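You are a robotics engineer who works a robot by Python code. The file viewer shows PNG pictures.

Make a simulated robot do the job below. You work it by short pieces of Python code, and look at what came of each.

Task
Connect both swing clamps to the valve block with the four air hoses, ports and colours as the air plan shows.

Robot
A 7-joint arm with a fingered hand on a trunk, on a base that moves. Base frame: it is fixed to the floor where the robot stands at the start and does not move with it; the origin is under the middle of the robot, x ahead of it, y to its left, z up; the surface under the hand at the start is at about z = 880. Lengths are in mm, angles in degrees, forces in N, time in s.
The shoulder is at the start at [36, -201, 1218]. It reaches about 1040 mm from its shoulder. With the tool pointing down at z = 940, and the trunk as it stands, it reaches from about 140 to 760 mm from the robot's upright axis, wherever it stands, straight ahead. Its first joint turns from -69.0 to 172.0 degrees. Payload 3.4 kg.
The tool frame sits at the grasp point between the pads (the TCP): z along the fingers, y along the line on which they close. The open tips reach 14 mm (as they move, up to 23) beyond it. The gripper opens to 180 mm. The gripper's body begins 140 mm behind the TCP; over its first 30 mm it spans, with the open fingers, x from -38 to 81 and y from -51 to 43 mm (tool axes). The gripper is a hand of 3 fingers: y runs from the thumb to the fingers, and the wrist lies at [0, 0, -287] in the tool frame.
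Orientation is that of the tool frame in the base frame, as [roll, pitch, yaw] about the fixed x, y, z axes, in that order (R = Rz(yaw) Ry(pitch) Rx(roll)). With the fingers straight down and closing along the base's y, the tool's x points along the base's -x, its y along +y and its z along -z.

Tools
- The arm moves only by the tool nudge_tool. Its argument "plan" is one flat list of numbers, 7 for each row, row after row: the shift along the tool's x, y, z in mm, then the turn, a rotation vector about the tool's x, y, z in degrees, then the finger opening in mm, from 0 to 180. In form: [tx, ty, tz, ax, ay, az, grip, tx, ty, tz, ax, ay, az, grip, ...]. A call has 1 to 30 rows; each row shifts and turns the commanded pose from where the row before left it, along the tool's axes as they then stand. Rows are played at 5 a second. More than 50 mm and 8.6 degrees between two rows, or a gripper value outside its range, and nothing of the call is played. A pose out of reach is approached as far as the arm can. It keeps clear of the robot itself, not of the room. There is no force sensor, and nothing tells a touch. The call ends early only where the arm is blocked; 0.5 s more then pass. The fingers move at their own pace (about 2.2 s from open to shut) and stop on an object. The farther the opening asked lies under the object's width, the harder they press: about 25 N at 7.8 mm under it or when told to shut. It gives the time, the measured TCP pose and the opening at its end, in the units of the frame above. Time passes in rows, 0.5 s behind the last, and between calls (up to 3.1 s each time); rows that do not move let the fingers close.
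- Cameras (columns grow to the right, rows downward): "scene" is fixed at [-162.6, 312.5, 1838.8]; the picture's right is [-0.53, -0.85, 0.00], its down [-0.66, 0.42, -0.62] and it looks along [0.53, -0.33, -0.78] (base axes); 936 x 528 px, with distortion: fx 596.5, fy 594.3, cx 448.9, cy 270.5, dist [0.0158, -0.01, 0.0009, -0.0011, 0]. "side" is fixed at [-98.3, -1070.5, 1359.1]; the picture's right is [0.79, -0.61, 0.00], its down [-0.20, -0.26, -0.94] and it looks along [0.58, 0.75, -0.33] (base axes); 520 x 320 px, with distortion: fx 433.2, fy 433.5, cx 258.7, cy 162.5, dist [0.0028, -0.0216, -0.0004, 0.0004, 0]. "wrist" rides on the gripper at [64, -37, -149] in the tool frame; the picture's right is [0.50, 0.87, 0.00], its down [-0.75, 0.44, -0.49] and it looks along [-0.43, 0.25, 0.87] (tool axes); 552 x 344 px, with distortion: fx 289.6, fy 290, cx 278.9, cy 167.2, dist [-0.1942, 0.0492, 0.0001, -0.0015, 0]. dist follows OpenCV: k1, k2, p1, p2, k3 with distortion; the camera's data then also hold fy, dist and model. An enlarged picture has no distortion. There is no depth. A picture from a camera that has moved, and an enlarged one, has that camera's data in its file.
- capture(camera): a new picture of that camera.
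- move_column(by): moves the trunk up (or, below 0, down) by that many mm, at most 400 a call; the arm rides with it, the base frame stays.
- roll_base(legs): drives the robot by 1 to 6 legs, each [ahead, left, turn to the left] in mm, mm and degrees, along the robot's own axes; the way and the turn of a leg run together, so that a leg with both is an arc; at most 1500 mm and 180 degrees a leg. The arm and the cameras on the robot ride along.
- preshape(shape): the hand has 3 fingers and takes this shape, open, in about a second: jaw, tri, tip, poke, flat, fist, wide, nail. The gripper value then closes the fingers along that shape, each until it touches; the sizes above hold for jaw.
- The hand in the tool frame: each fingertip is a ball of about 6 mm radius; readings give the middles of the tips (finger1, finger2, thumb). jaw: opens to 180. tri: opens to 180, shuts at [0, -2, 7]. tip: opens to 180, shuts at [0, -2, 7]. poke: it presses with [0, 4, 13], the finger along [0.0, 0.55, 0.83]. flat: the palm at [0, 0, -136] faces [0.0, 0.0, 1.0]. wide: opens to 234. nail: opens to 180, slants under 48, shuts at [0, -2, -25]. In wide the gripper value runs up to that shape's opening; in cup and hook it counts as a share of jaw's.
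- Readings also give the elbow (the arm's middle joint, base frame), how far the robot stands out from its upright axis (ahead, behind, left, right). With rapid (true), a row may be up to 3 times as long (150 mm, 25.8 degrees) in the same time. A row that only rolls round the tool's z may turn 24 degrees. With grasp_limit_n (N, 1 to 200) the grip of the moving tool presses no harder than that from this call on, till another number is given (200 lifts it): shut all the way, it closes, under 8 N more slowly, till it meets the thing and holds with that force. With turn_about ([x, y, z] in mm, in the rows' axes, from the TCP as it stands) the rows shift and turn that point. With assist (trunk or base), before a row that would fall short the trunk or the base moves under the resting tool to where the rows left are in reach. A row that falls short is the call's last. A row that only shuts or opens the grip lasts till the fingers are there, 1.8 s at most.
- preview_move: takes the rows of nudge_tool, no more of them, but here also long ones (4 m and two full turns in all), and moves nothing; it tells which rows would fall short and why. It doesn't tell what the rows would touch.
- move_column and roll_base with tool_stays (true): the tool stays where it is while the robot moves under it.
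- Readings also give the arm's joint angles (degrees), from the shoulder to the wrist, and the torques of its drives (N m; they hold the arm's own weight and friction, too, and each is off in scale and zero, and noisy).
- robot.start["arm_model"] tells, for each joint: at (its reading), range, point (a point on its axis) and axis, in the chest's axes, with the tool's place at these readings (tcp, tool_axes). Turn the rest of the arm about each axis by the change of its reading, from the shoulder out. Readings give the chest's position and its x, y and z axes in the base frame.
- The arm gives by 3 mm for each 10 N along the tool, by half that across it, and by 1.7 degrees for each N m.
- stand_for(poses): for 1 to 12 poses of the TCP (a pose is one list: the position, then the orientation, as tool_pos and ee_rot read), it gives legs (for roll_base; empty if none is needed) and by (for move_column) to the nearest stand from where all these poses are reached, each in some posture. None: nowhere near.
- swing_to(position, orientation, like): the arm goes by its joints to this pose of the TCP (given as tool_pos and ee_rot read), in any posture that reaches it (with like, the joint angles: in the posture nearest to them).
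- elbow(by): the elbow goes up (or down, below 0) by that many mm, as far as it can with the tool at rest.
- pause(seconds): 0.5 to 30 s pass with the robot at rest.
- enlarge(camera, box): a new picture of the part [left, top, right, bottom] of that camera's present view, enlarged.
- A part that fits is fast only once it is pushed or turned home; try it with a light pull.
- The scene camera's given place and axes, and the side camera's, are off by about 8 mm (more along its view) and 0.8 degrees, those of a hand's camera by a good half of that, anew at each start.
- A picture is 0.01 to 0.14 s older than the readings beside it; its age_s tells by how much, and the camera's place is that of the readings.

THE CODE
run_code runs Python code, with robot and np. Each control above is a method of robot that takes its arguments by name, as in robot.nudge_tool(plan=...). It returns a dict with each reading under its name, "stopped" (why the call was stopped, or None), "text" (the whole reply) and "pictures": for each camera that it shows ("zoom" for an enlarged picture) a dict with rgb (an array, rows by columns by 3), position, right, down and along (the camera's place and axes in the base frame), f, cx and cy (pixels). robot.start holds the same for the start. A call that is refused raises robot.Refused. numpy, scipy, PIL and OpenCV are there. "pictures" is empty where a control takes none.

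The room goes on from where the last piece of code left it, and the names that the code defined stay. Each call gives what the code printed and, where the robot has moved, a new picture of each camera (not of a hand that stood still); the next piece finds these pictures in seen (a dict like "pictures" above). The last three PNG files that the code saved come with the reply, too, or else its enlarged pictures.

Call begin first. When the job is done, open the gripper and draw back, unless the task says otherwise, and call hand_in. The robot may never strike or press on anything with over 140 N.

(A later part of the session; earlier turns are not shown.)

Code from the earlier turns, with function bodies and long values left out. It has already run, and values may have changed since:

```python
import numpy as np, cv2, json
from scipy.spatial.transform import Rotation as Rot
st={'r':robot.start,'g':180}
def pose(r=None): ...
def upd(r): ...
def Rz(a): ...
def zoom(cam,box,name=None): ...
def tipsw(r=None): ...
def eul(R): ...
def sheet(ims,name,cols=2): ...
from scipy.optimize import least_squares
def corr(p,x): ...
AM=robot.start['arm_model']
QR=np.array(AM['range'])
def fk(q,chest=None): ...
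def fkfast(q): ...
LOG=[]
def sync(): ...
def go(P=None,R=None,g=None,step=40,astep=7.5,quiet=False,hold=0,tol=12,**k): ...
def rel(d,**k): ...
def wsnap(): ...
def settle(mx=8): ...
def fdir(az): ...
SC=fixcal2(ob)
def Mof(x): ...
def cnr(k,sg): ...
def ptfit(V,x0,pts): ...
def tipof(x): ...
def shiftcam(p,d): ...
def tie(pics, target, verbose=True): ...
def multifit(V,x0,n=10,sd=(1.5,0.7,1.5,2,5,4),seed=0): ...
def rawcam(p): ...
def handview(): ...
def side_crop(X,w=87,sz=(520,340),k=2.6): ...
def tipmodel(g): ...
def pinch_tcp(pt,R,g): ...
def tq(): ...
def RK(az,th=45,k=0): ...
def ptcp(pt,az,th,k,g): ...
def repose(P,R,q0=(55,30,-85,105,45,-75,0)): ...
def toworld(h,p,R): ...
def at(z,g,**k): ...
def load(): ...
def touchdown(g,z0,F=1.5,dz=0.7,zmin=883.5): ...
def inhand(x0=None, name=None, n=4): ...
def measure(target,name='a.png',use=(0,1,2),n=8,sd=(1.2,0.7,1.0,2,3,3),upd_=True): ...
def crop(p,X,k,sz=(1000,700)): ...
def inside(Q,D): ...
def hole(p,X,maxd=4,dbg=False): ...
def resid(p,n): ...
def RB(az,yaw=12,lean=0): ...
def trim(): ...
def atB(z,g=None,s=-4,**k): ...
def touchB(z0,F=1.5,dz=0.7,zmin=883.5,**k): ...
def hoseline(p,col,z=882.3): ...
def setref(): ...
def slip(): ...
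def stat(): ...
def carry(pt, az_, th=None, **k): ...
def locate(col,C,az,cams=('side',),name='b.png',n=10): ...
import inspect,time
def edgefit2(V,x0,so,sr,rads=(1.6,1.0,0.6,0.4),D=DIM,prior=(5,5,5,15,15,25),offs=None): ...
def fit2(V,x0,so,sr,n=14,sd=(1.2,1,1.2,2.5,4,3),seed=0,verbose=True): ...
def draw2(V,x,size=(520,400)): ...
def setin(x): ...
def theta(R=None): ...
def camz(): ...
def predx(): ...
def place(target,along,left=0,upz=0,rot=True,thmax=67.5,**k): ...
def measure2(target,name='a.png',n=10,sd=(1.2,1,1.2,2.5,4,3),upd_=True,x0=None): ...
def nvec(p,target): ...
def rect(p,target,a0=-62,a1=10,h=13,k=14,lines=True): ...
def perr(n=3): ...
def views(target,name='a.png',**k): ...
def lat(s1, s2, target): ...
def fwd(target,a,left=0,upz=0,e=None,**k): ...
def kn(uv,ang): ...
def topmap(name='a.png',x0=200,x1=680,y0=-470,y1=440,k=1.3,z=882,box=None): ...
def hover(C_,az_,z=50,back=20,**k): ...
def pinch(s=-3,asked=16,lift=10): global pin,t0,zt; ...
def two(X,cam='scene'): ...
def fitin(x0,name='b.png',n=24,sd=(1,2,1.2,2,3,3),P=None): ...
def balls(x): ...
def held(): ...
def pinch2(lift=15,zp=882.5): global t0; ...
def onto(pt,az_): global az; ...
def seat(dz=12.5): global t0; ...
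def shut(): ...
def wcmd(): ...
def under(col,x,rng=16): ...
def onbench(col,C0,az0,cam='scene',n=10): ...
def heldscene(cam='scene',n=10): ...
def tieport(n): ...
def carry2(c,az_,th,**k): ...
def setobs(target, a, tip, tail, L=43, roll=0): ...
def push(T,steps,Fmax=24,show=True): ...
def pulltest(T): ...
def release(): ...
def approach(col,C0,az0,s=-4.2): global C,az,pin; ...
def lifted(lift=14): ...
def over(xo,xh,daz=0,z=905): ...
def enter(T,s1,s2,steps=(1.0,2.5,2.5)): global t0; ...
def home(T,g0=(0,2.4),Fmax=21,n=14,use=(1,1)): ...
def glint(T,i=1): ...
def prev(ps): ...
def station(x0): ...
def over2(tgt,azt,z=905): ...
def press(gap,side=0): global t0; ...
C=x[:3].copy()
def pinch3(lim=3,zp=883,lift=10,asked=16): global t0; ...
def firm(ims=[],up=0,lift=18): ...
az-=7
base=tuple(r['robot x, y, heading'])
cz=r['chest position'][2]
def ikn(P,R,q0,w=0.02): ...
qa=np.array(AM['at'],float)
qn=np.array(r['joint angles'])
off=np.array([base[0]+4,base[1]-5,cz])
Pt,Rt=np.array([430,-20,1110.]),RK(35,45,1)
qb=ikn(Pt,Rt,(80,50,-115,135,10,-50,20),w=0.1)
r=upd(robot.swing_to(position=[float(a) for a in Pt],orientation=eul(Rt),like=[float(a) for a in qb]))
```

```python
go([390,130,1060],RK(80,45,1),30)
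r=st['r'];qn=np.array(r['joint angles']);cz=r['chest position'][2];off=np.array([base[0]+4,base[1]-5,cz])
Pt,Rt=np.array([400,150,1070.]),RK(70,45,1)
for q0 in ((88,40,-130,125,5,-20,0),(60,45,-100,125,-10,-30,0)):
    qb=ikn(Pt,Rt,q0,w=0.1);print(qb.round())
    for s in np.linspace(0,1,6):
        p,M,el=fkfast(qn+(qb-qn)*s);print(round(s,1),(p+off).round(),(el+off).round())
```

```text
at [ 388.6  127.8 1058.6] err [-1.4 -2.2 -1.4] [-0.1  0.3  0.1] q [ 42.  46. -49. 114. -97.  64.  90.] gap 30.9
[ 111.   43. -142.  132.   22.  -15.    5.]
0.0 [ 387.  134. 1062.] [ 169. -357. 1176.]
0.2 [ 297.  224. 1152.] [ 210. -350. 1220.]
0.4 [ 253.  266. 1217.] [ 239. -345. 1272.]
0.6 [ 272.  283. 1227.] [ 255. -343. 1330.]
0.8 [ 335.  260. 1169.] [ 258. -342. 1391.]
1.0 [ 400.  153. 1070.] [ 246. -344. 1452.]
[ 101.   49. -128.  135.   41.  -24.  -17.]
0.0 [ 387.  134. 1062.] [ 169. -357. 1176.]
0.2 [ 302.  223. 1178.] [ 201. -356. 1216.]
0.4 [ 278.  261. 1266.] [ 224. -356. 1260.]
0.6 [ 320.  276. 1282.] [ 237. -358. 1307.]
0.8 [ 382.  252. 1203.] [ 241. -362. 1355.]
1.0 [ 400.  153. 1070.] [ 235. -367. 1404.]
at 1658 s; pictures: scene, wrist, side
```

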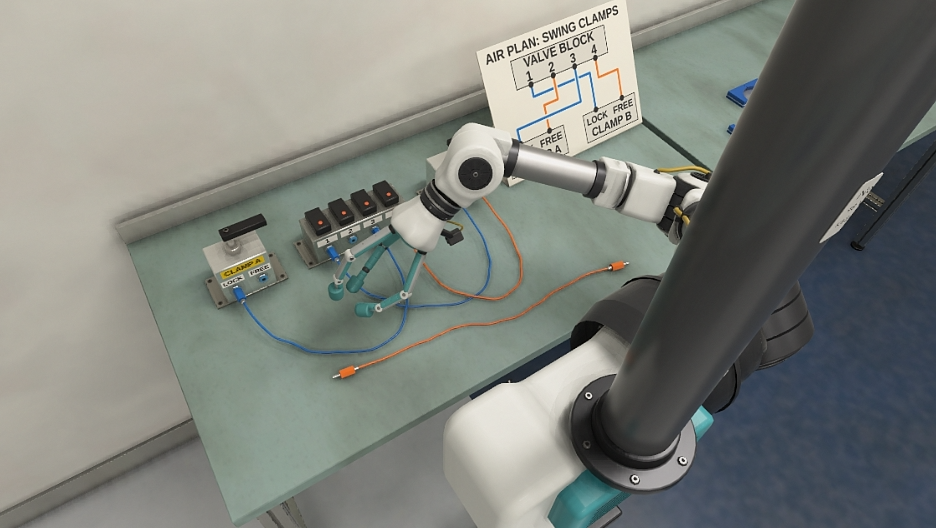

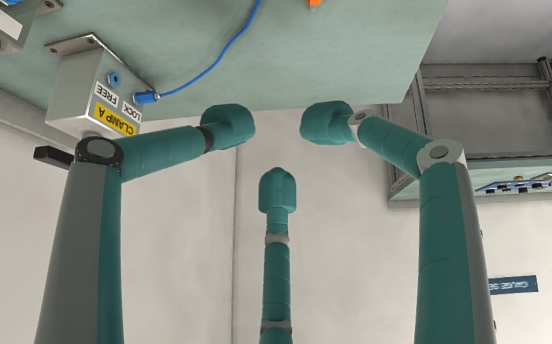

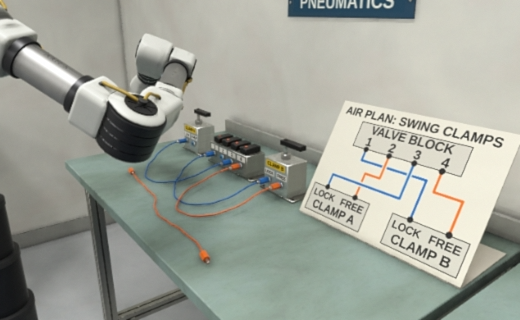

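```python
r=upd(robot.elbow(by=230));print(r['elbow'],r['joint angles'],r['stopped'],pose()[0]-st['cmd'][0])
qn=np.array(r['joint angles']);cz=r['chest position'][2];off=np.array([base[0]+4,base[1]-5,cz])
Pt,Rt=np.array([400,150,1070.]),RK(70,45,1)
qb=ikn(Pt,Rt,(105,43,-142,132,0,-15,5),w=0.1);print(qb.round())
for s in np.linspace(0,1,6):
    p,M,el=fkfast(qn+(qb-qn)*s);print(round(s,1),(p+off).round(),(el+off).round())
```

```text
[231.9, -375.1, 1399.8] [93.8, 49.9, -121.2, 112.6, -68.5, 22.2, 79.8] None [ 0.4 -1.3 -1.5]
[ 107.   42. -143.  129.   11.  -13.   13.]
0.0 [ 387.  134. 1061.] [ 231. -371. 1403.]
0.2 [ 372.  169. 1095.] [ 238. -365. 1414.]
0.4 [ 372.  188. 1116.] [ 243. -359. 1425.]
0.6 [ 383.  193. 1119.] [ 248. -352. 1437.]
0.8 [ 395.  182. 1103.] [ 252. -345. 1450.]
1.0 [ 400.  153. 1070.] [ 255. -339. 1463.]
at 1661 s; pictures: scene, wrist, side
```

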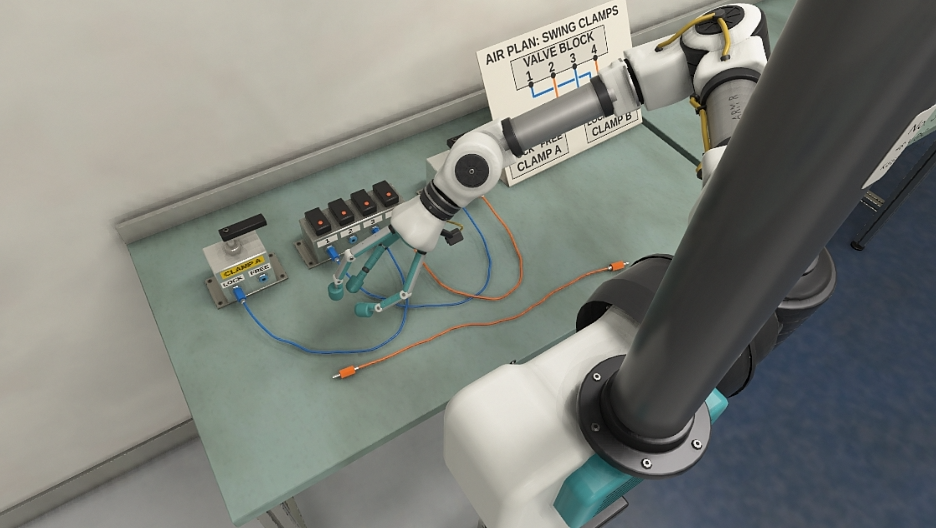

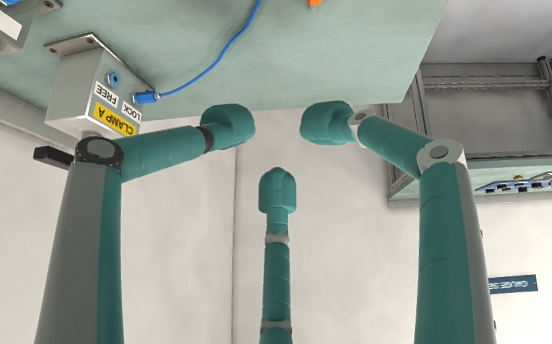

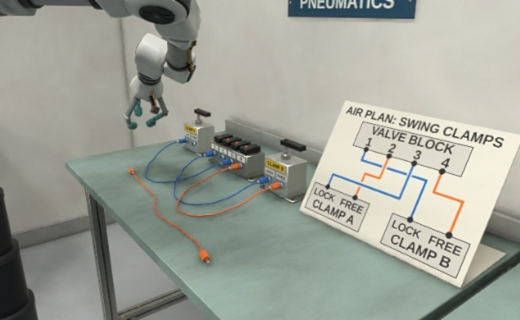

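```python
r=upd(robot.swing_to(position=[float(a) for a in Pt],orientation=eul(Rt),like=[float(a) for a in qb]));st['cmd']=(Pt,Rt);LOG.clear()
print(r['joint angles'],r['elbow'],r['stopped']);settle()
if r['joint angles'][5]<5 and abs(r['joint angles'][4])<50:
    TH=45;x=approach('o',[360,176,886.6],83)
    TH=58;at(892,24,step=4,astep=3,hold=2);settle();print(camz(),st['r']['joint angles'],st['r']['elbow'])
    x=station(np.r_[C,az,-1.3,0]);C=x[:3].copy();az=x[3];pin=C-4.5*fdir(az)
    H=hoseline(wcmd(),'b');print([(y,float(np.median(H[(np.abs(H[:,1]-y)<8)&(H[:,0]<500),0]).round(1))) for y in range(60,260,20) if ((np.abs(H[:,1]-y)<8)&(H[:,0]<500)).any()])
```

```text
[108.8, 41.5, -131.3, 116.7, -89.7, 13.3, 120.1] [260.5, -333.5, 1462.7] None
  rest 1 [ 402.2  148.4 1070.7] err [ 2.2 -1.6  0.7] [ 0.1  0.3 -0.1] tq [20.53, -2.63, 8.39, -0.33, 0.7, -0.44, -0.01]
at 1667 s; pictures: scene, wrist, side
```

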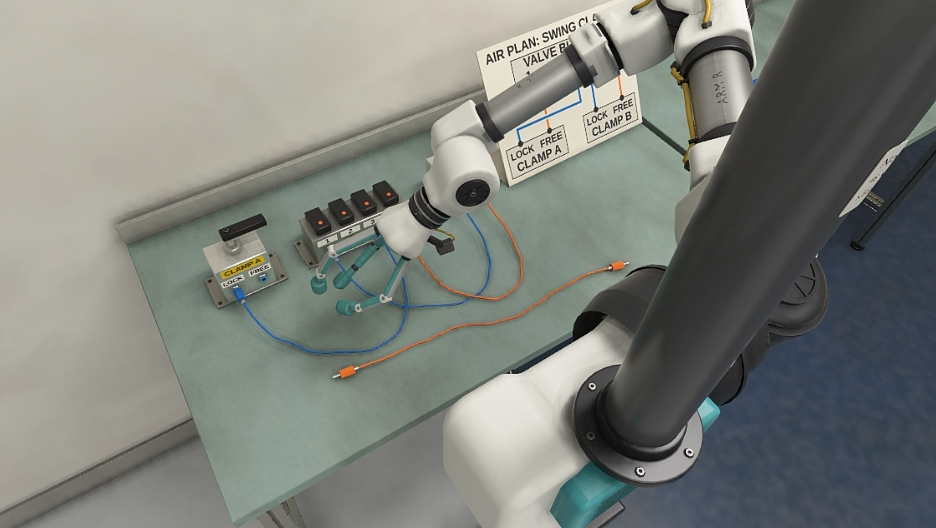

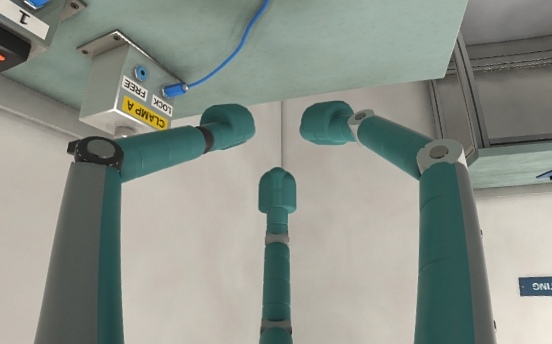

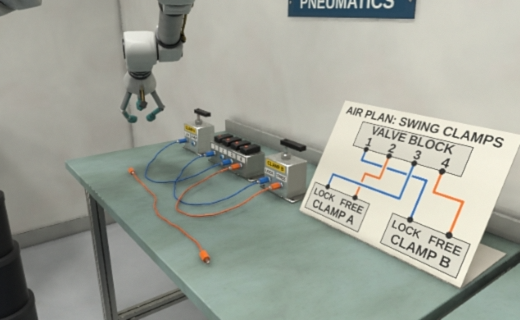

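```python
qn=np.array(st['r']['joint angles']);cz=st['r']['chest position'][2];off=np.array([base[0]+4,base[1]-5,cz])
Pt,Rt=np.array([470,170,1030.]),RK(45,52,1)
qb=ikn(Pt,Rt,(88,42,-124,128,0,-40,24),w=0.1);print(qb.round())
for s in np.linspace(0,1,6):
    p,M,el=fkfast(qn+(qb-qn)*s);print(round(s,1),(p+off).round(),(el+off).round())
r=upd(robot.swing_to(position=[float(a) for a in Pt],orientation=eul(Rt),like=[float(round(a,1)) for a in qb]));st['cmd']=(Pt,Rt);LOG.clear()
print(r['text'][:900])
```

```text
[  82.   41. -123.  125.   -1.  -41.   28.]
0.0 [ 399.  154. 1073.] [ 258. -330. 1465.]
0.2 [ 374.  212. 1108.] [ 264. -329. 1438.]
0.4 [ 387.  242. 1137.] [ 269. -328. 1411.]
0.6 [ 424.  243. 1139.] [ 270. -328. 1384.]
0.8 [ 460.  218. 1101.] [ 269. -327. 1356.]
1.0 [ 470.  174. 1030.] [ 266. -326. 1328.]
t: 1669.3
tool_pos: [471.4, 170.8, 1029.4]
ee_rot: [147.2, 43.1, -178.3]
finger_gap: 30.9
shape: jaw
fingertips: [[19.3, 10.7, 7.1], [-17.8, 10.2, 6.9], [-0.2, -22.2, 6.8]]
joint angles: [81.9, 40.8, -122.2, 125.4, 0.2, -42.3, 27.3]
joint torques: [19.87, -0.28, 7.94, 3.61, -0.71, 0.02, -0.02]
elbow: [263.5, -326.0, 1321.0]
trunk travel left (down, up): [-490.0, 53.0]
robot x, y, heading: [-59.5, 104.8, -0.4]
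stands out: [551.0, 276.0, 268.0, 518.0]
chest position: [-53.3, 98.9, 1383.1]
chest axes: [[1.0, -0.0019, -0.0043], [0.0019, 1.0, 0.0038], [0.0043, -0.0038, 1.0]]
at 1669 s; pictures: scene, wrist, side
```

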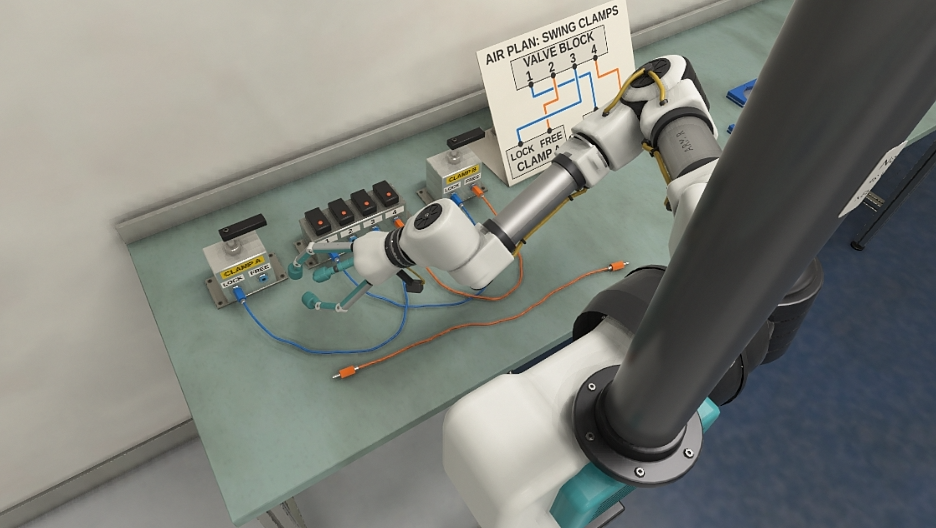

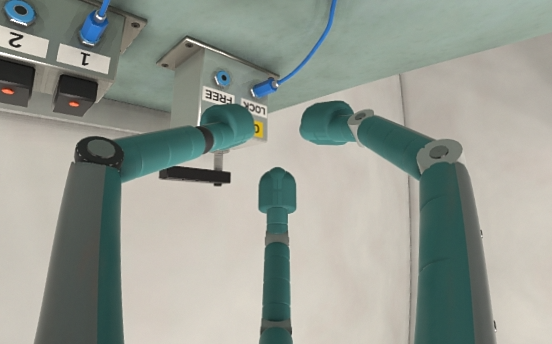

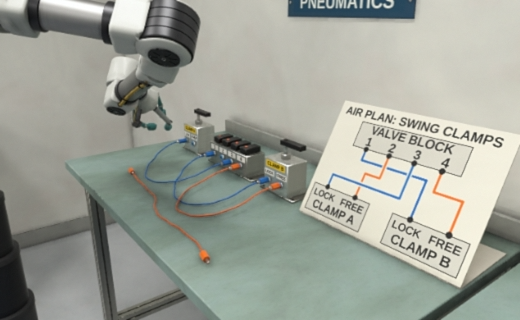

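```python
TH=45;x=approach('o',[360,176,886.6],83)
H=hoseline(wcmd(),'b')
TH=58;at(892,24,step=4,astep=3,hold=2);settle();print(camz(),st['r']['joint angles'],st['r']['elbow'])
x=station(np.r_[C,az,-1.3,0]);C=x[:3].copy();az=x[3];pin=C-4.5*fdir(az)
print([(y,float(np.median(H[(np.abs(H[:,1]-y)<6)&(H[:,0]<500),0]).round(1))) for y in range(60,260,15) if ((np.abs(H[:,1]-y)<6)&(H[:,0]<500)).any()])
z=corr(zoom('scene',[230,300,430,413]),SC);H=hoseline(z,'b')
print([(y,float(np.median(H[(np.abs(H[:,1]-y)<6)&(H[:,0]<500),0]).round(1))) for y in range(60,260,15) if ((np.abs(H[:,1]-y)<6)&(H[:,0]<500)).any()])
```

```text
at [357.  156.8 950.1] err [-0.9 -1.8  1.1] [ 0.2  0.  -0. ] q [  90.   40. -140.  119.    0.   -6.    5.] gap 30.9
  rest 1 [356.6 156.9 950.2] err [-1.3 -1.7  1.2] [ 0.2  0.  -0. ] tq [19.57, -0.55, 7.25, 2.55, -0.37, 0.3, -0.05]
plug [363.71, 176.65, 81.62] med res 0.05 483
located [363.8, 177.2, 886.6, 81.6, -1.6, -0.0] [158, 158, 158, 157]
  rest 1 [364.4 175.1 902.6] err [1.  0.7 0.3] [-0.   0.2  0.3] tq [19.99, 0.44, 7.21, 2.95, -0.37, 0.31, -0.04]
  135 [363.4, 176.1, 887.6, 81.4, -1.3, -0.2]
  135 [363.4, 176.0, 887.6, 81.4, -1.4, -0.2]
  134 [363.4, 175.9, 887.7, 81.4, -1.3, -0.2]
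[363.4, 176.1, 887.6, 81.4, -1.3, -0.2] [[-3.0, 15.0, 4.4], [16.0, 0.0, 21.7], [-2.3, -15.5, 3.0]]
  rest 1 [365.1 170.7 904.4] err [ 2.5 -0.1  1.1] [-0.2  0.2 -0.2] tq [17.12, 3.66, 7.09, 4.44, -0.35, 0.42, -0.01]
919.5371630432473 [60.1, 46.9, -115.0, 107.3, -7.5, 3.1, -4.5] [202.0, -359.1, 1229.7]
  130 [362.6, 176.0, 886.7, 81.8, -1.0, -0.2]
  73 [362.7, 176.4, 887.4, 81.7, -5.1, -0.6]
  69 [363.9, 180.6, 884.8, 80.0, 0.7, 1.9]
[362.6, 176.0, 886.7, 81.8, -1.0, -0.2] [[-4.1, 14.5, 6.3], [10.3, -0.7, 27.6], [-3.4, -16.0, 5.1]]
[(75, 382.8), (90, 382.1), (105, 381.8), (120, 383.9), (135, 389.5), (150, 399.6), (165, 406.5)]
[(60, 384.9), (75, 381.9), (90, 379.8), (105, 379.3), (120, 381.5), (135, 386.6), (180, 414.7), (195, 423.7), (210, 434.5), (225, 458.7), (240, 480.5), (255, 494.2)]
at 1687 s; pictures: scene, wrist, side, a.png
```

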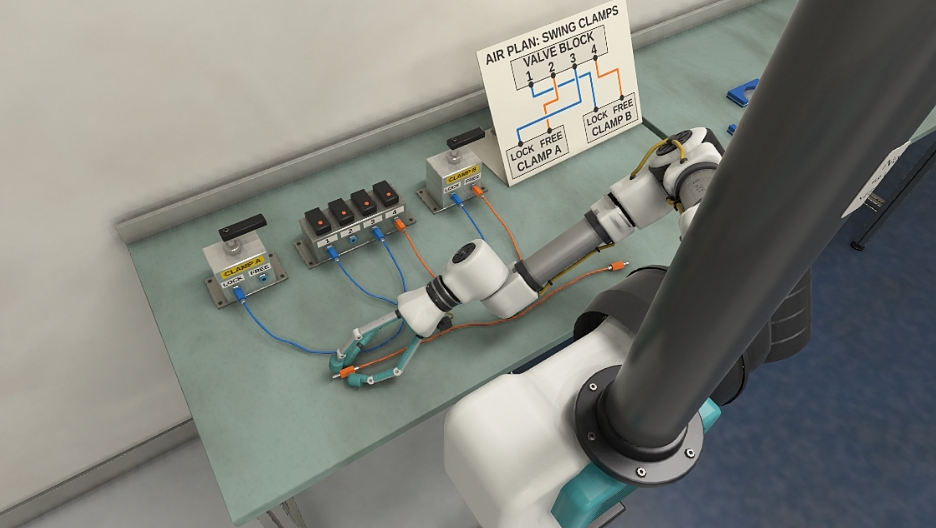

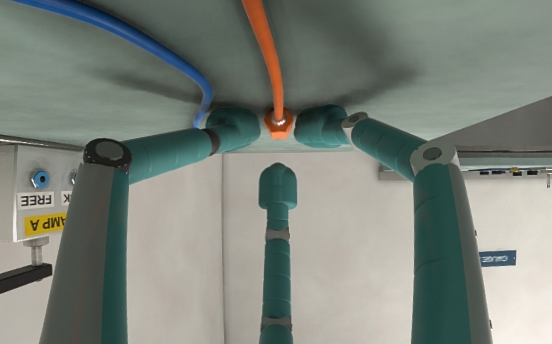

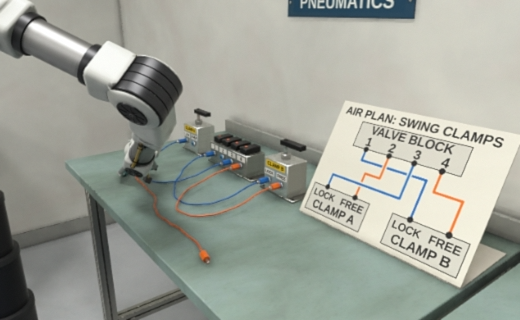

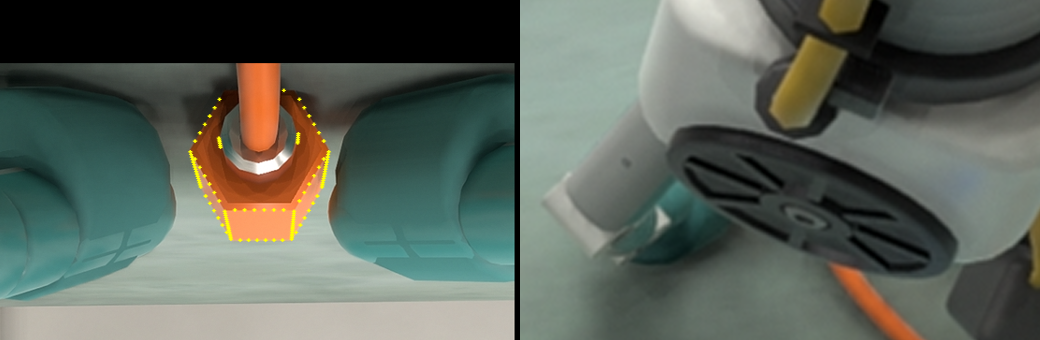

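```python
x,ims=pinch3(lift=14)
onto([413,180,0],az+10)
x=fitin(predx(),sd=(1,2,1.5,2,4,6));print(balls(x));setin(x)
def crossing(col,cam='scene'):
    xh,zh=heldscene(cam);H=hoseline(zh,col);Q=(H-xh[:3])@Rz(xh[3]);Q=Q[(np.hypot(Q[:,0],Q[:,1])<55)]
    print([(a,round(float(np.median(Q[np.abs(Q[:,0]-a)<3,1])),1)) for a in range(-50,55,6) if (np.abs(Q[:,0]-a)<3).any()])
    sheet(draw2([zh],xh)+[wsnap()['rgb']],'a.png');return xh,Q
xh,Q=crossing('b')
```

```text
press [1.7 0.6 8.9] [886.6 908.2 886.4]
[2.8 0.7 7.2] ([13.6, 10.2, 13.3], 20.2)
  111 [361.6, 175.5, 884.1, 79.1, -1.1, 0.7]
  111 [361.6, 175.6, 884.0, 79.1, -1.2, 0.8]
  90 [362.2, 176.4, 884.7, 81.7, 2.4, 1.0]
[[-3.7, 11.2, 0.0], [4.0, -1.0, 14.5], [-3.2, -12.9, 0.0]]
[ 0.3  1.5 -1. ] ([14.4, 10.2, 15.2], 19.5)
  105 [363.1, 175.0, 896.7, 79.8, -1.2, -0.1]
  86 [363.1, 175.9, 896.9, 80.3, -2.6, 1.1]
  71 [363.5, 181.6, 897.9, 79.8, 3.7, 5.8]
[[-4.1, 13.1, 0.6], [4.3, 0.3, 15.8], [-3.4, -12.4, -0.9]]
([14.4, 10.2, 15.2], 19.5)
  96 [413.4, 180.1, 897.4, 91.0, 3.2, -0.7]
  95 [413.0, 179.9, 896.6, 89.3, -0.9, 0.3]
  94 [413.0, 179.2, 896.7, 89.3, -0.7, 0.1]
[[-3.9, 13.5, -0.2], [3.0, 0.5, 15.4], [-3.6, -11.9, -2.0]]
held [410.5, 179.8, 897.4, 88.0, 2.2, -0.6] pred [413.4, 180.1, 897.4, 91.0, 3.2, -0.7]
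[(16, -13.9), (22, -17.1), (28, -20.4), (34, -25.3), (40, -33.0)]
at 1699 s; pictures: scene, wrist, side, b.png, a.png
```

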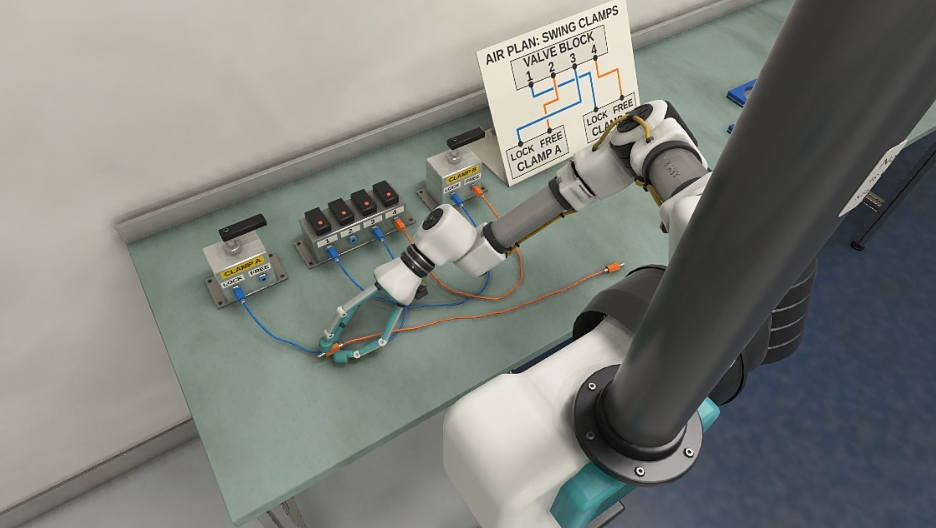

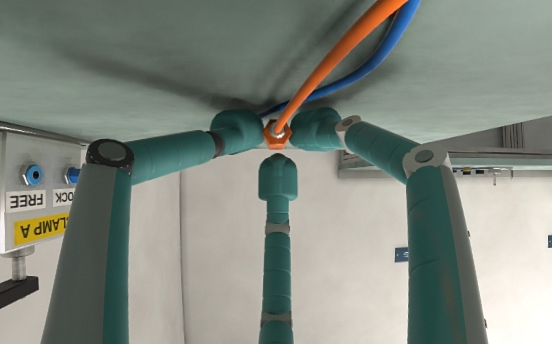

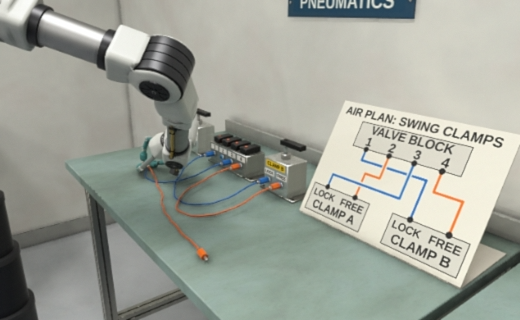

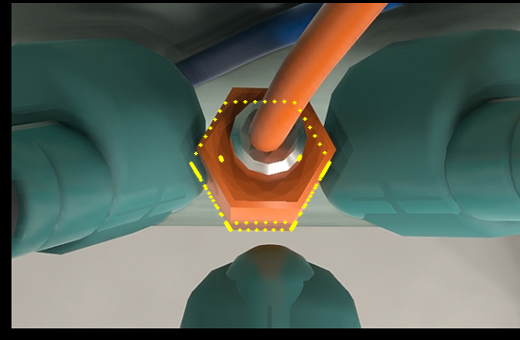

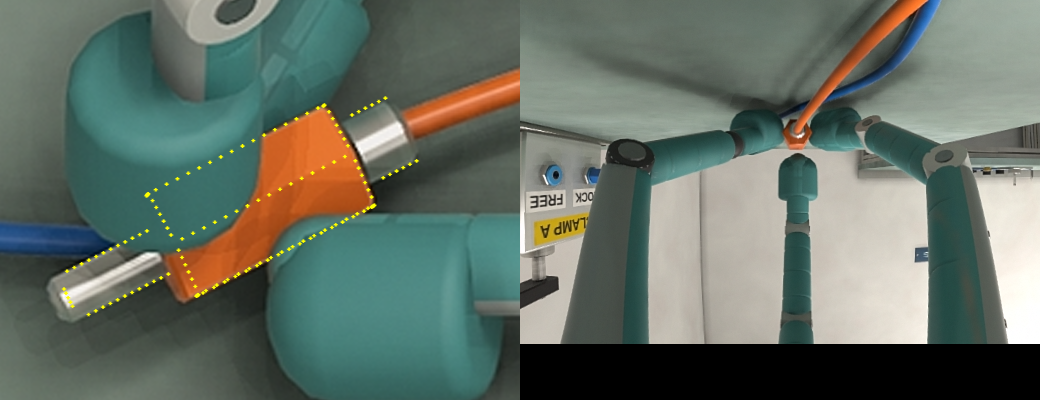

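```python
def under2(col,x):
    out={}
    for p in (wcmd(),toworld(handview(),*st['cmd'])):
        H=hoseline(p,col);Q=(H-x[:3])@Rz(x[3]);Q=Q[np.hypot(Q[:,0],Q[:,1])<70]
        print([(a,round(float(np.median(Q[np.abs(Q[:,0]-a)<3,1])),1)) for a in range(-66,55,6) if (np.abs(Q[:,0]-a)<3).sum()>1])
x=fitin(predx()+[0,0,-0.5,-1.5,-4,0],sd=(1,1.5,1,2,2,3));print(balls(x));setin(x)
under2('b',x)
```

```text
96 [413.4, 179.9, 897.4, 91.0, 3.2, -0.7]
  95 [413.0, 179.4, 896.7, 89.3, -0.8, 0.1]
  93 [413.0, 179.0, 896.8, 89.2, -0.7, 0.0]
[[-3.8, 13.5, -0.2], [3.2, 0.5, 15.4], [-3.4, -11.9, -2.0]]
[(-60, 30.2), (-54, 27.6), (-48, 25.0), (-42, 21.8), (-36, 18.9), (-30, 16.6), (-12, 3.0)]
[(-24, 14.4), (-18, 5.7), (-12, 4.0)]
at 1699 s; pictures: b.png
```

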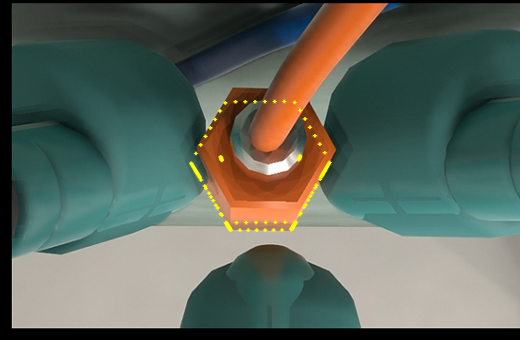

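```python
rel(-2.2*fdir(az+90),hold=2,quiet=True);t0=tq()
rel([0,0,-5.5],step=1.5,hold=2,quiet=True);print(load(),held());ims=[handview()['rgb'][:340,:520]]
go(hold=4,quiet=True,grasp_limit_n=1.5)
for d in (2,2,1.5):
    rel([0,0,-d],step=1,hold=3,quiet=True);print(load(),held(),tipsw()[:,2].round(1));ims+=[handview()['rgb'][:340,:520]]
x=fitin(predx()+[0,0,3,0,2,0],n=30,sd=(1,2,2,3,5,6));b=np.array(balls(x));print(b.tolist());setin(x)
sheet(ims,'a.png')
```

```text
[0.2 0.8 0.6] ([14.4, 10.2, 15.2], 19.5)
[0.3 1.1 0.4] ([14.7, 13.1, 15.2], 18.6) [888.1 906.6 887.7]
[ 0.3  0.9 -0. ] ([14.4, 11.7, 14.3], 17.8) [886.6 902.9 886.4]
[0.5 1.7 0.1] ([14.4, 11.7, 14.3], 17.5) [887.4 903.7 887.2]
  100 [414.2, 180.6, 889.9, 90.5, 2.5, 5.7]
  94 [414.2, 180.1, 890.0, 90.5, 2.4, 6.2]
  82 [413.0, 181.0, 888.7, 93.2, 4.6, 4.6]
[[-3.9, 11.5, -5.4], [4.7, 1.0, 12.5], [-4.3, -13.1, -3.1]]
at 1708 s; pictures: scene, wrist, side, b.png, a.png
```

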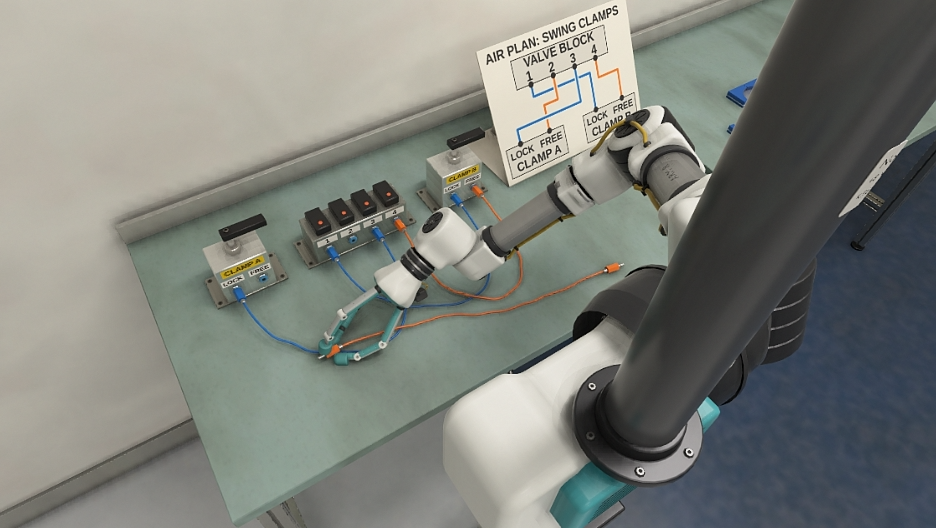

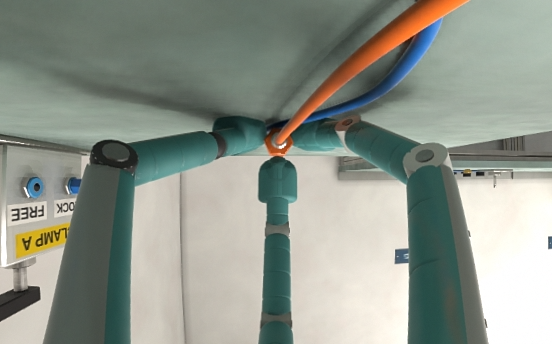

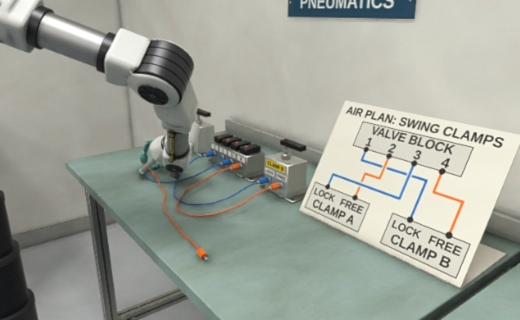

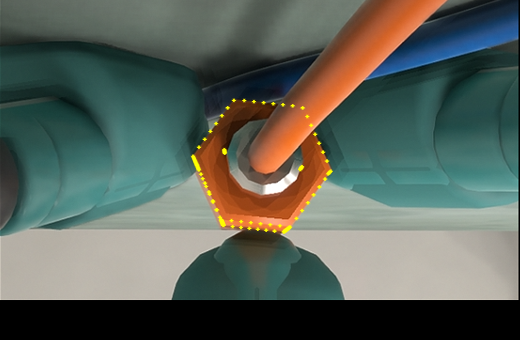

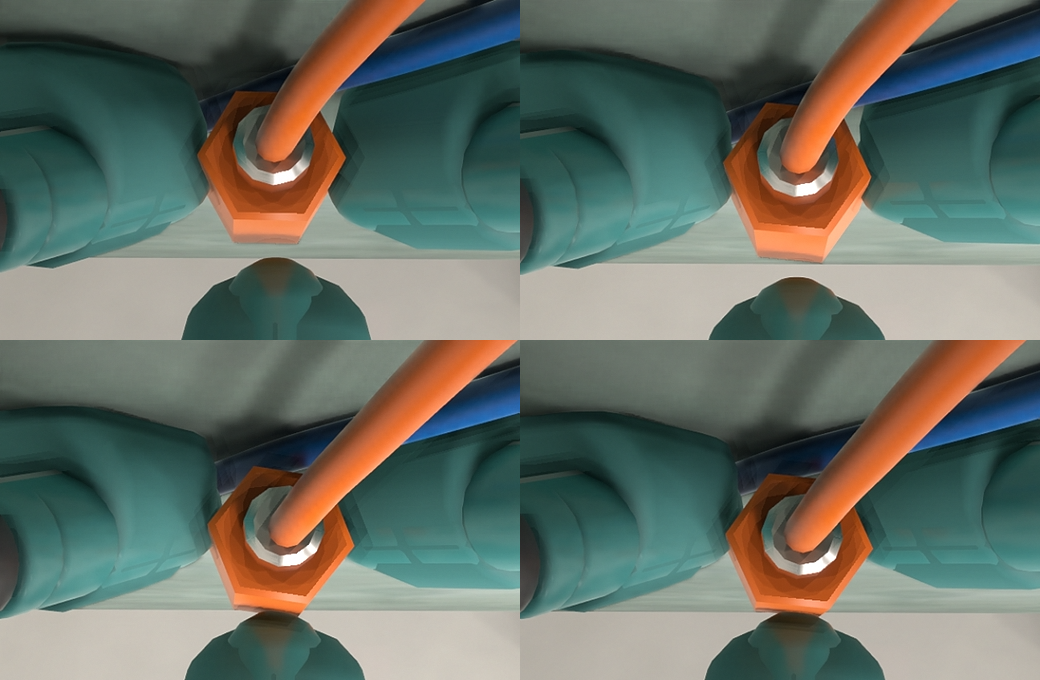

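```python
import inspect
x=firm(up=1)
print(x)
```

```text
[0.2 0.6 0.2] ([12.0, 11.2, 12.4], 15.2)
[-0.  -0.   0.3] ([12.0, 11.2, 12.4], 15.5)
  106 [413.3, 180.5, 911.1, 92.9, 3.4, 3.7]
  100 [412.6, 180.3, 910.1, 96.2, 8.2, 4.7]
  95 [414.8, 184.3, 908.9, 86.7, 9.9, 4.4]
[[-2.5, 9.5, -4.7], [4.1, -0.8, 10.2], [-4.4, -12.3, -4.2]]
[413.3 180.5 911.1  92.9   3.4   3.7]
at 1713 s; pictures: scene, wrist, side, b.png, a.png
```

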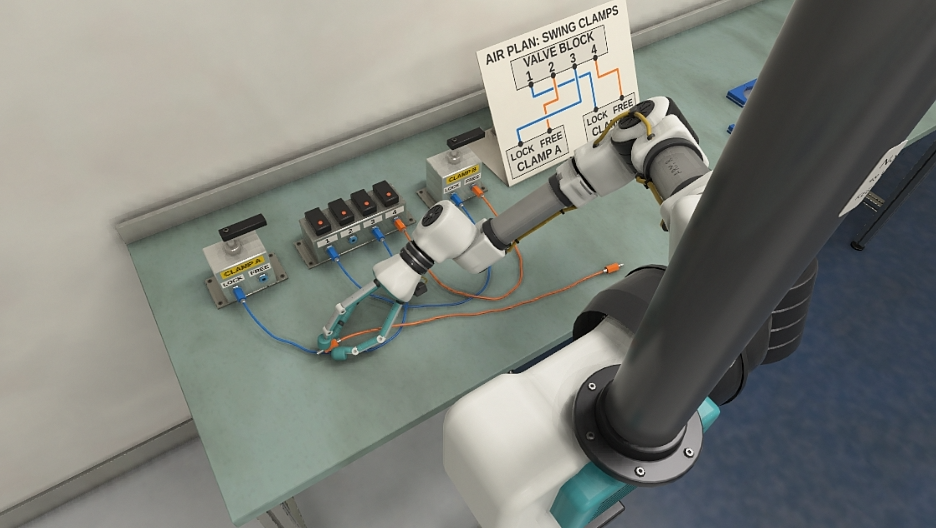

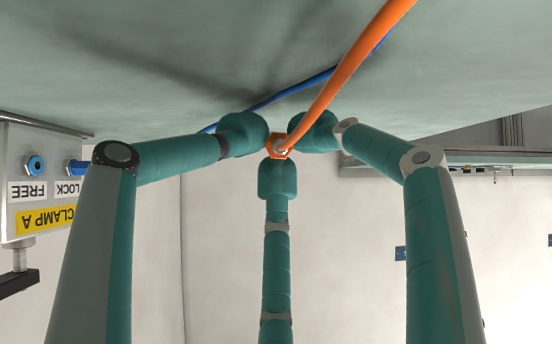

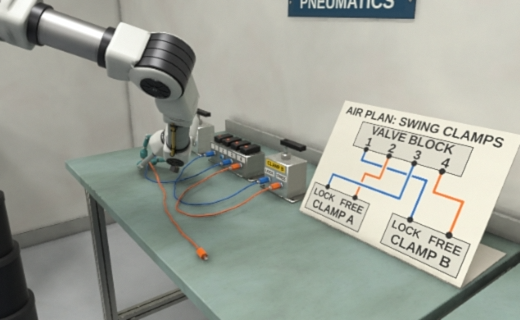

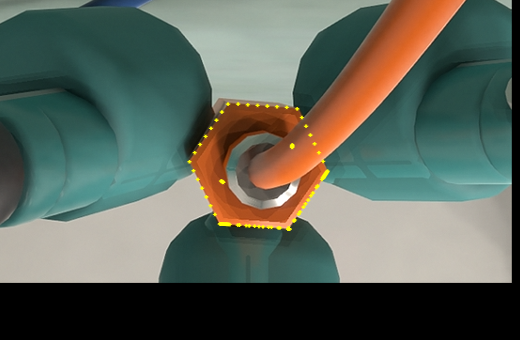

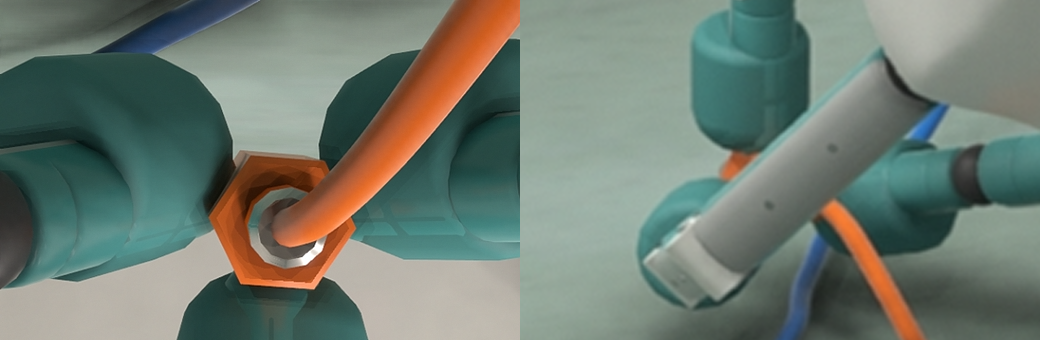

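```python
topmap('a.png',box=[180,160,700,500])
print(pose(), TH, az)
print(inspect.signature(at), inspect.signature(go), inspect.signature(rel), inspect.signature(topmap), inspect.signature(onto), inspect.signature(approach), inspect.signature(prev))
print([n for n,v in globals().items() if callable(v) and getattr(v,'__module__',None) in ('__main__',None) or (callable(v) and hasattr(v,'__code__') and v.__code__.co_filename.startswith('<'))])
```

```text
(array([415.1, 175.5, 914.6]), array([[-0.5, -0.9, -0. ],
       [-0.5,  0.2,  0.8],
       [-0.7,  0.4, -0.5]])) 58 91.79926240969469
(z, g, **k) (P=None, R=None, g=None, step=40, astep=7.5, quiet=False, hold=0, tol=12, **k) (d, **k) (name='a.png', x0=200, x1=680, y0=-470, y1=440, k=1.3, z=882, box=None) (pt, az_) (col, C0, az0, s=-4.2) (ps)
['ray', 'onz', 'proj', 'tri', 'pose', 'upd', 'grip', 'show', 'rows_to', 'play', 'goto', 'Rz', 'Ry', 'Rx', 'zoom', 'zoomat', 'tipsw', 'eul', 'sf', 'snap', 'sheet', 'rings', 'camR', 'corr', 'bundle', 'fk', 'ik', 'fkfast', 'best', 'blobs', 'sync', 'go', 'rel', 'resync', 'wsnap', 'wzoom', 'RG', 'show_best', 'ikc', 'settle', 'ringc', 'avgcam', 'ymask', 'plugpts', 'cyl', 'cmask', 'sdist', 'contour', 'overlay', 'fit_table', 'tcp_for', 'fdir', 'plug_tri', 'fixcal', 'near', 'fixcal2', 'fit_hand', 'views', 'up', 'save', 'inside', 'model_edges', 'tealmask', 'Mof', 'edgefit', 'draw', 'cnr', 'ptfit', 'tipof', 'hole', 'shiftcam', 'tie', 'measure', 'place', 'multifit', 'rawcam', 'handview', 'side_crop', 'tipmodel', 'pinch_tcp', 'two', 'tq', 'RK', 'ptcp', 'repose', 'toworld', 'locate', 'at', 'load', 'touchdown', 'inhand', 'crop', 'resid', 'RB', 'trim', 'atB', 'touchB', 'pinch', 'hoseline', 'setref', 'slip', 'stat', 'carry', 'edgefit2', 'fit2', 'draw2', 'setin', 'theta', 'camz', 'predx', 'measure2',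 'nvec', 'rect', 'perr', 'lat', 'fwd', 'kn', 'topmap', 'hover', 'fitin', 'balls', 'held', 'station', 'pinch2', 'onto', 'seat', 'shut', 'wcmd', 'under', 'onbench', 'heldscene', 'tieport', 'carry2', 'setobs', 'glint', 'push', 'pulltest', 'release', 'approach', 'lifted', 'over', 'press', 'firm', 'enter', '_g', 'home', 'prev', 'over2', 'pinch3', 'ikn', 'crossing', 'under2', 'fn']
at 1713 s; pictures: a.png
```

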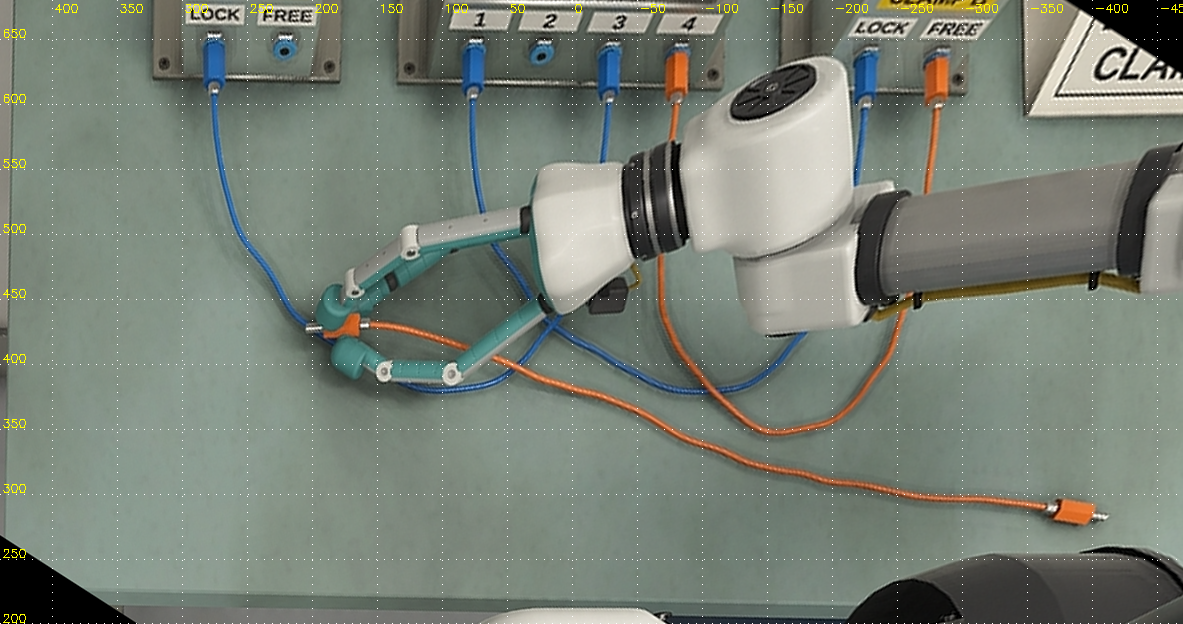

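```python
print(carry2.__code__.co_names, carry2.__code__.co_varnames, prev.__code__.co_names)
print(prev([([400,200,930],RK(92,58,1)),([350,300,928],RK(90,58,1)),([335,375,928],RK(90,58,1))]))
```

```text
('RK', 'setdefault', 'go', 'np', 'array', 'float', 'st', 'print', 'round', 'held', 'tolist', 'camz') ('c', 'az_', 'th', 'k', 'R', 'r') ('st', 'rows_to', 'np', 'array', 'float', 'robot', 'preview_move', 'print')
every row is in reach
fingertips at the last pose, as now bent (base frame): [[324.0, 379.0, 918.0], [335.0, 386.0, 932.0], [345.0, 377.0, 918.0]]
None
at 1713 s; pictures: scene, wrist, side
```

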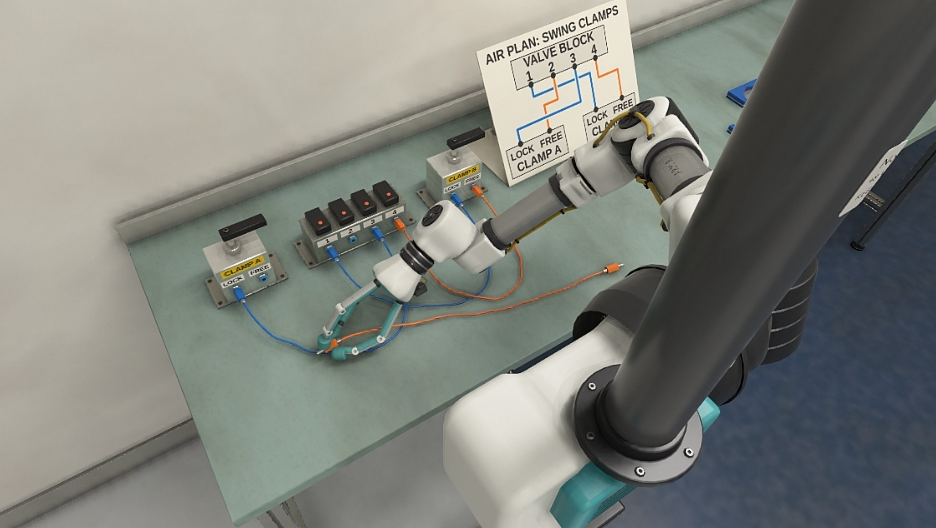

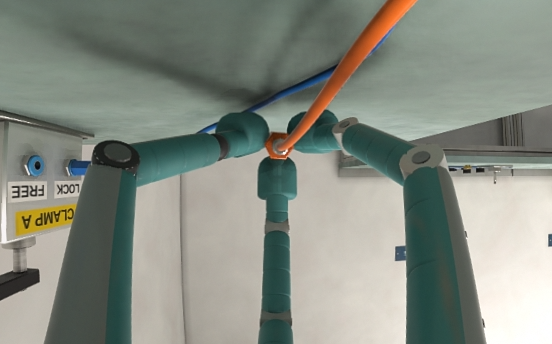

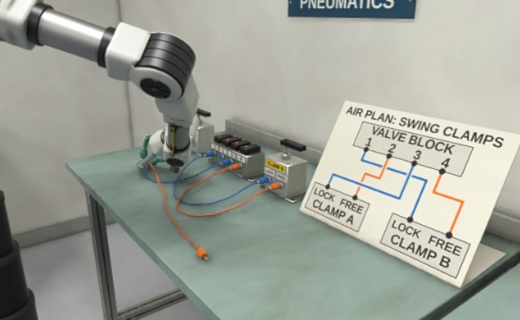

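```python
carry2([400,205,930],92,57,step=12)
carry2([350,300,930],90,57,step=15)
topmap('a.png',box=[180,160,700,500])
```

```text
[400 205 930] 92 ([11.9, 10.4, 12.4], 15.7) [74.0, 38.0, -124.0, 97.0, -8.0, 18.0, 2.0] 953
[350 300 930] 90 ([11.9, 10.4, 12.4], 15.7) [70.0, 29.0, -122.0, 103.0, -8.0, 1.0, 6.0] 953
at 1718 s; pictures: scene, wrist, side, a.png
```

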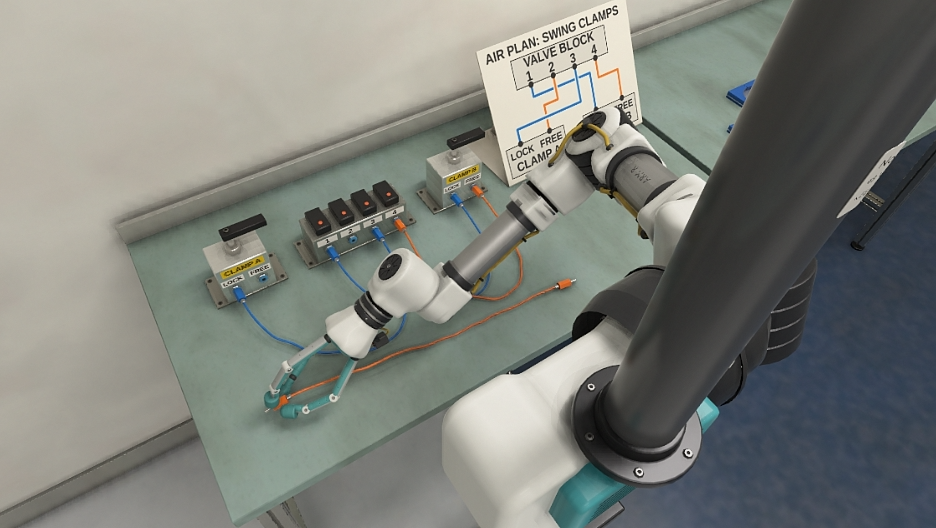

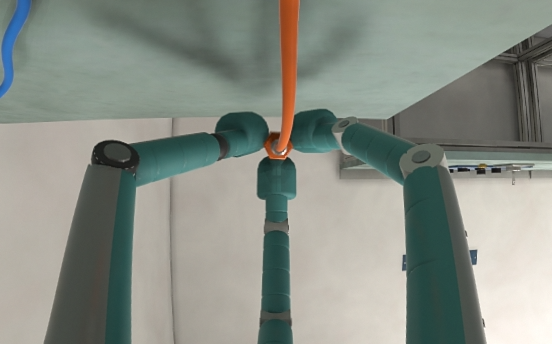

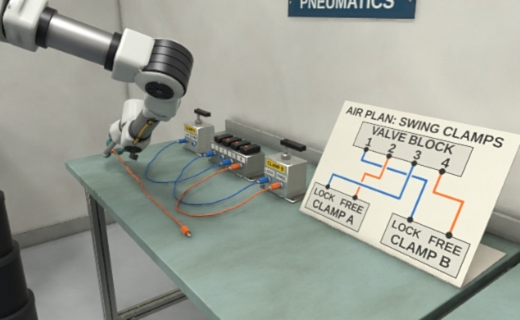

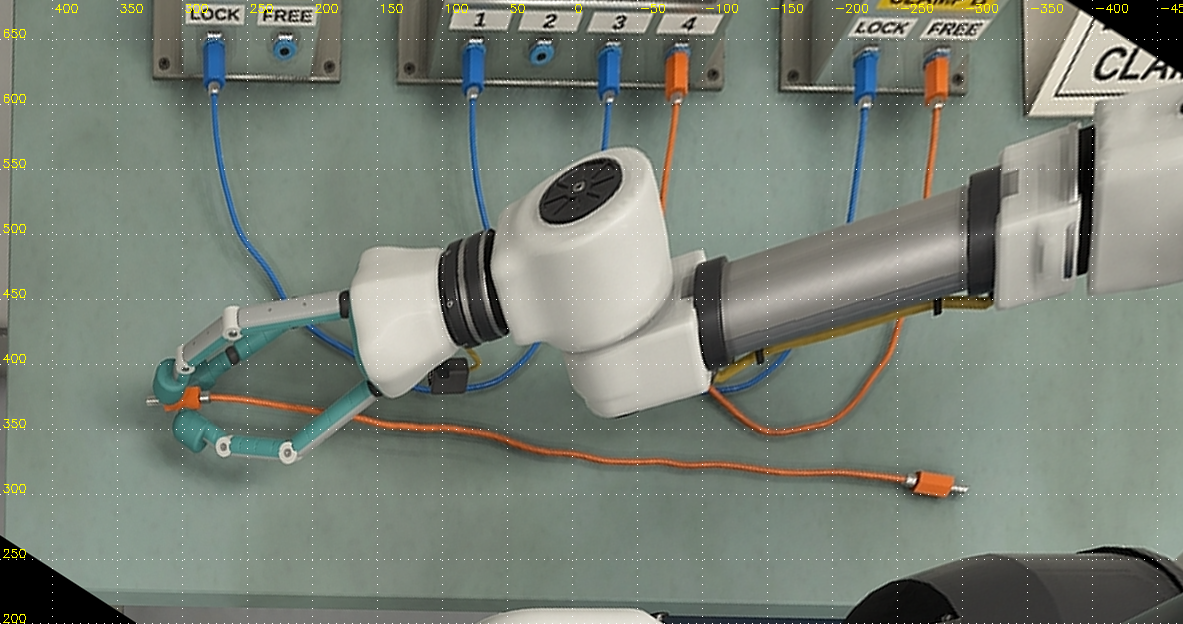

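```python
carry2([335,383,930],90,57,step=15)
topmap('b.png',box=[180,160,700,500])
carry2([370,335,950],70,57,step=15,astep=5)
carry2([420,285,960],45,57,step=15,astep=5)
topmap('a.png',box=[180,160,700,500])
```

```text
[335 383 930] 90 ([11.9, 10.4, 12.4], 15.6) [70.0, 18.0, -121.0, 99.0, -6.0, -5.0, 8.0] 953
[370 335 950] 70 ([11.9, 10.4, 12.4], 15.7) [64.0, 26.0, -116.0, 111.0, -9.0, -28.0, 14.0] 973
[420 285 960] 45 ([11.9, 10.4, 12.4], 16.0) [55.0, 27.0, -109.0, 116.0, -13.0, -54.0, 22.0] 983
at 1724 s; pictures: scene, wrist, side, b.png, a.png
```

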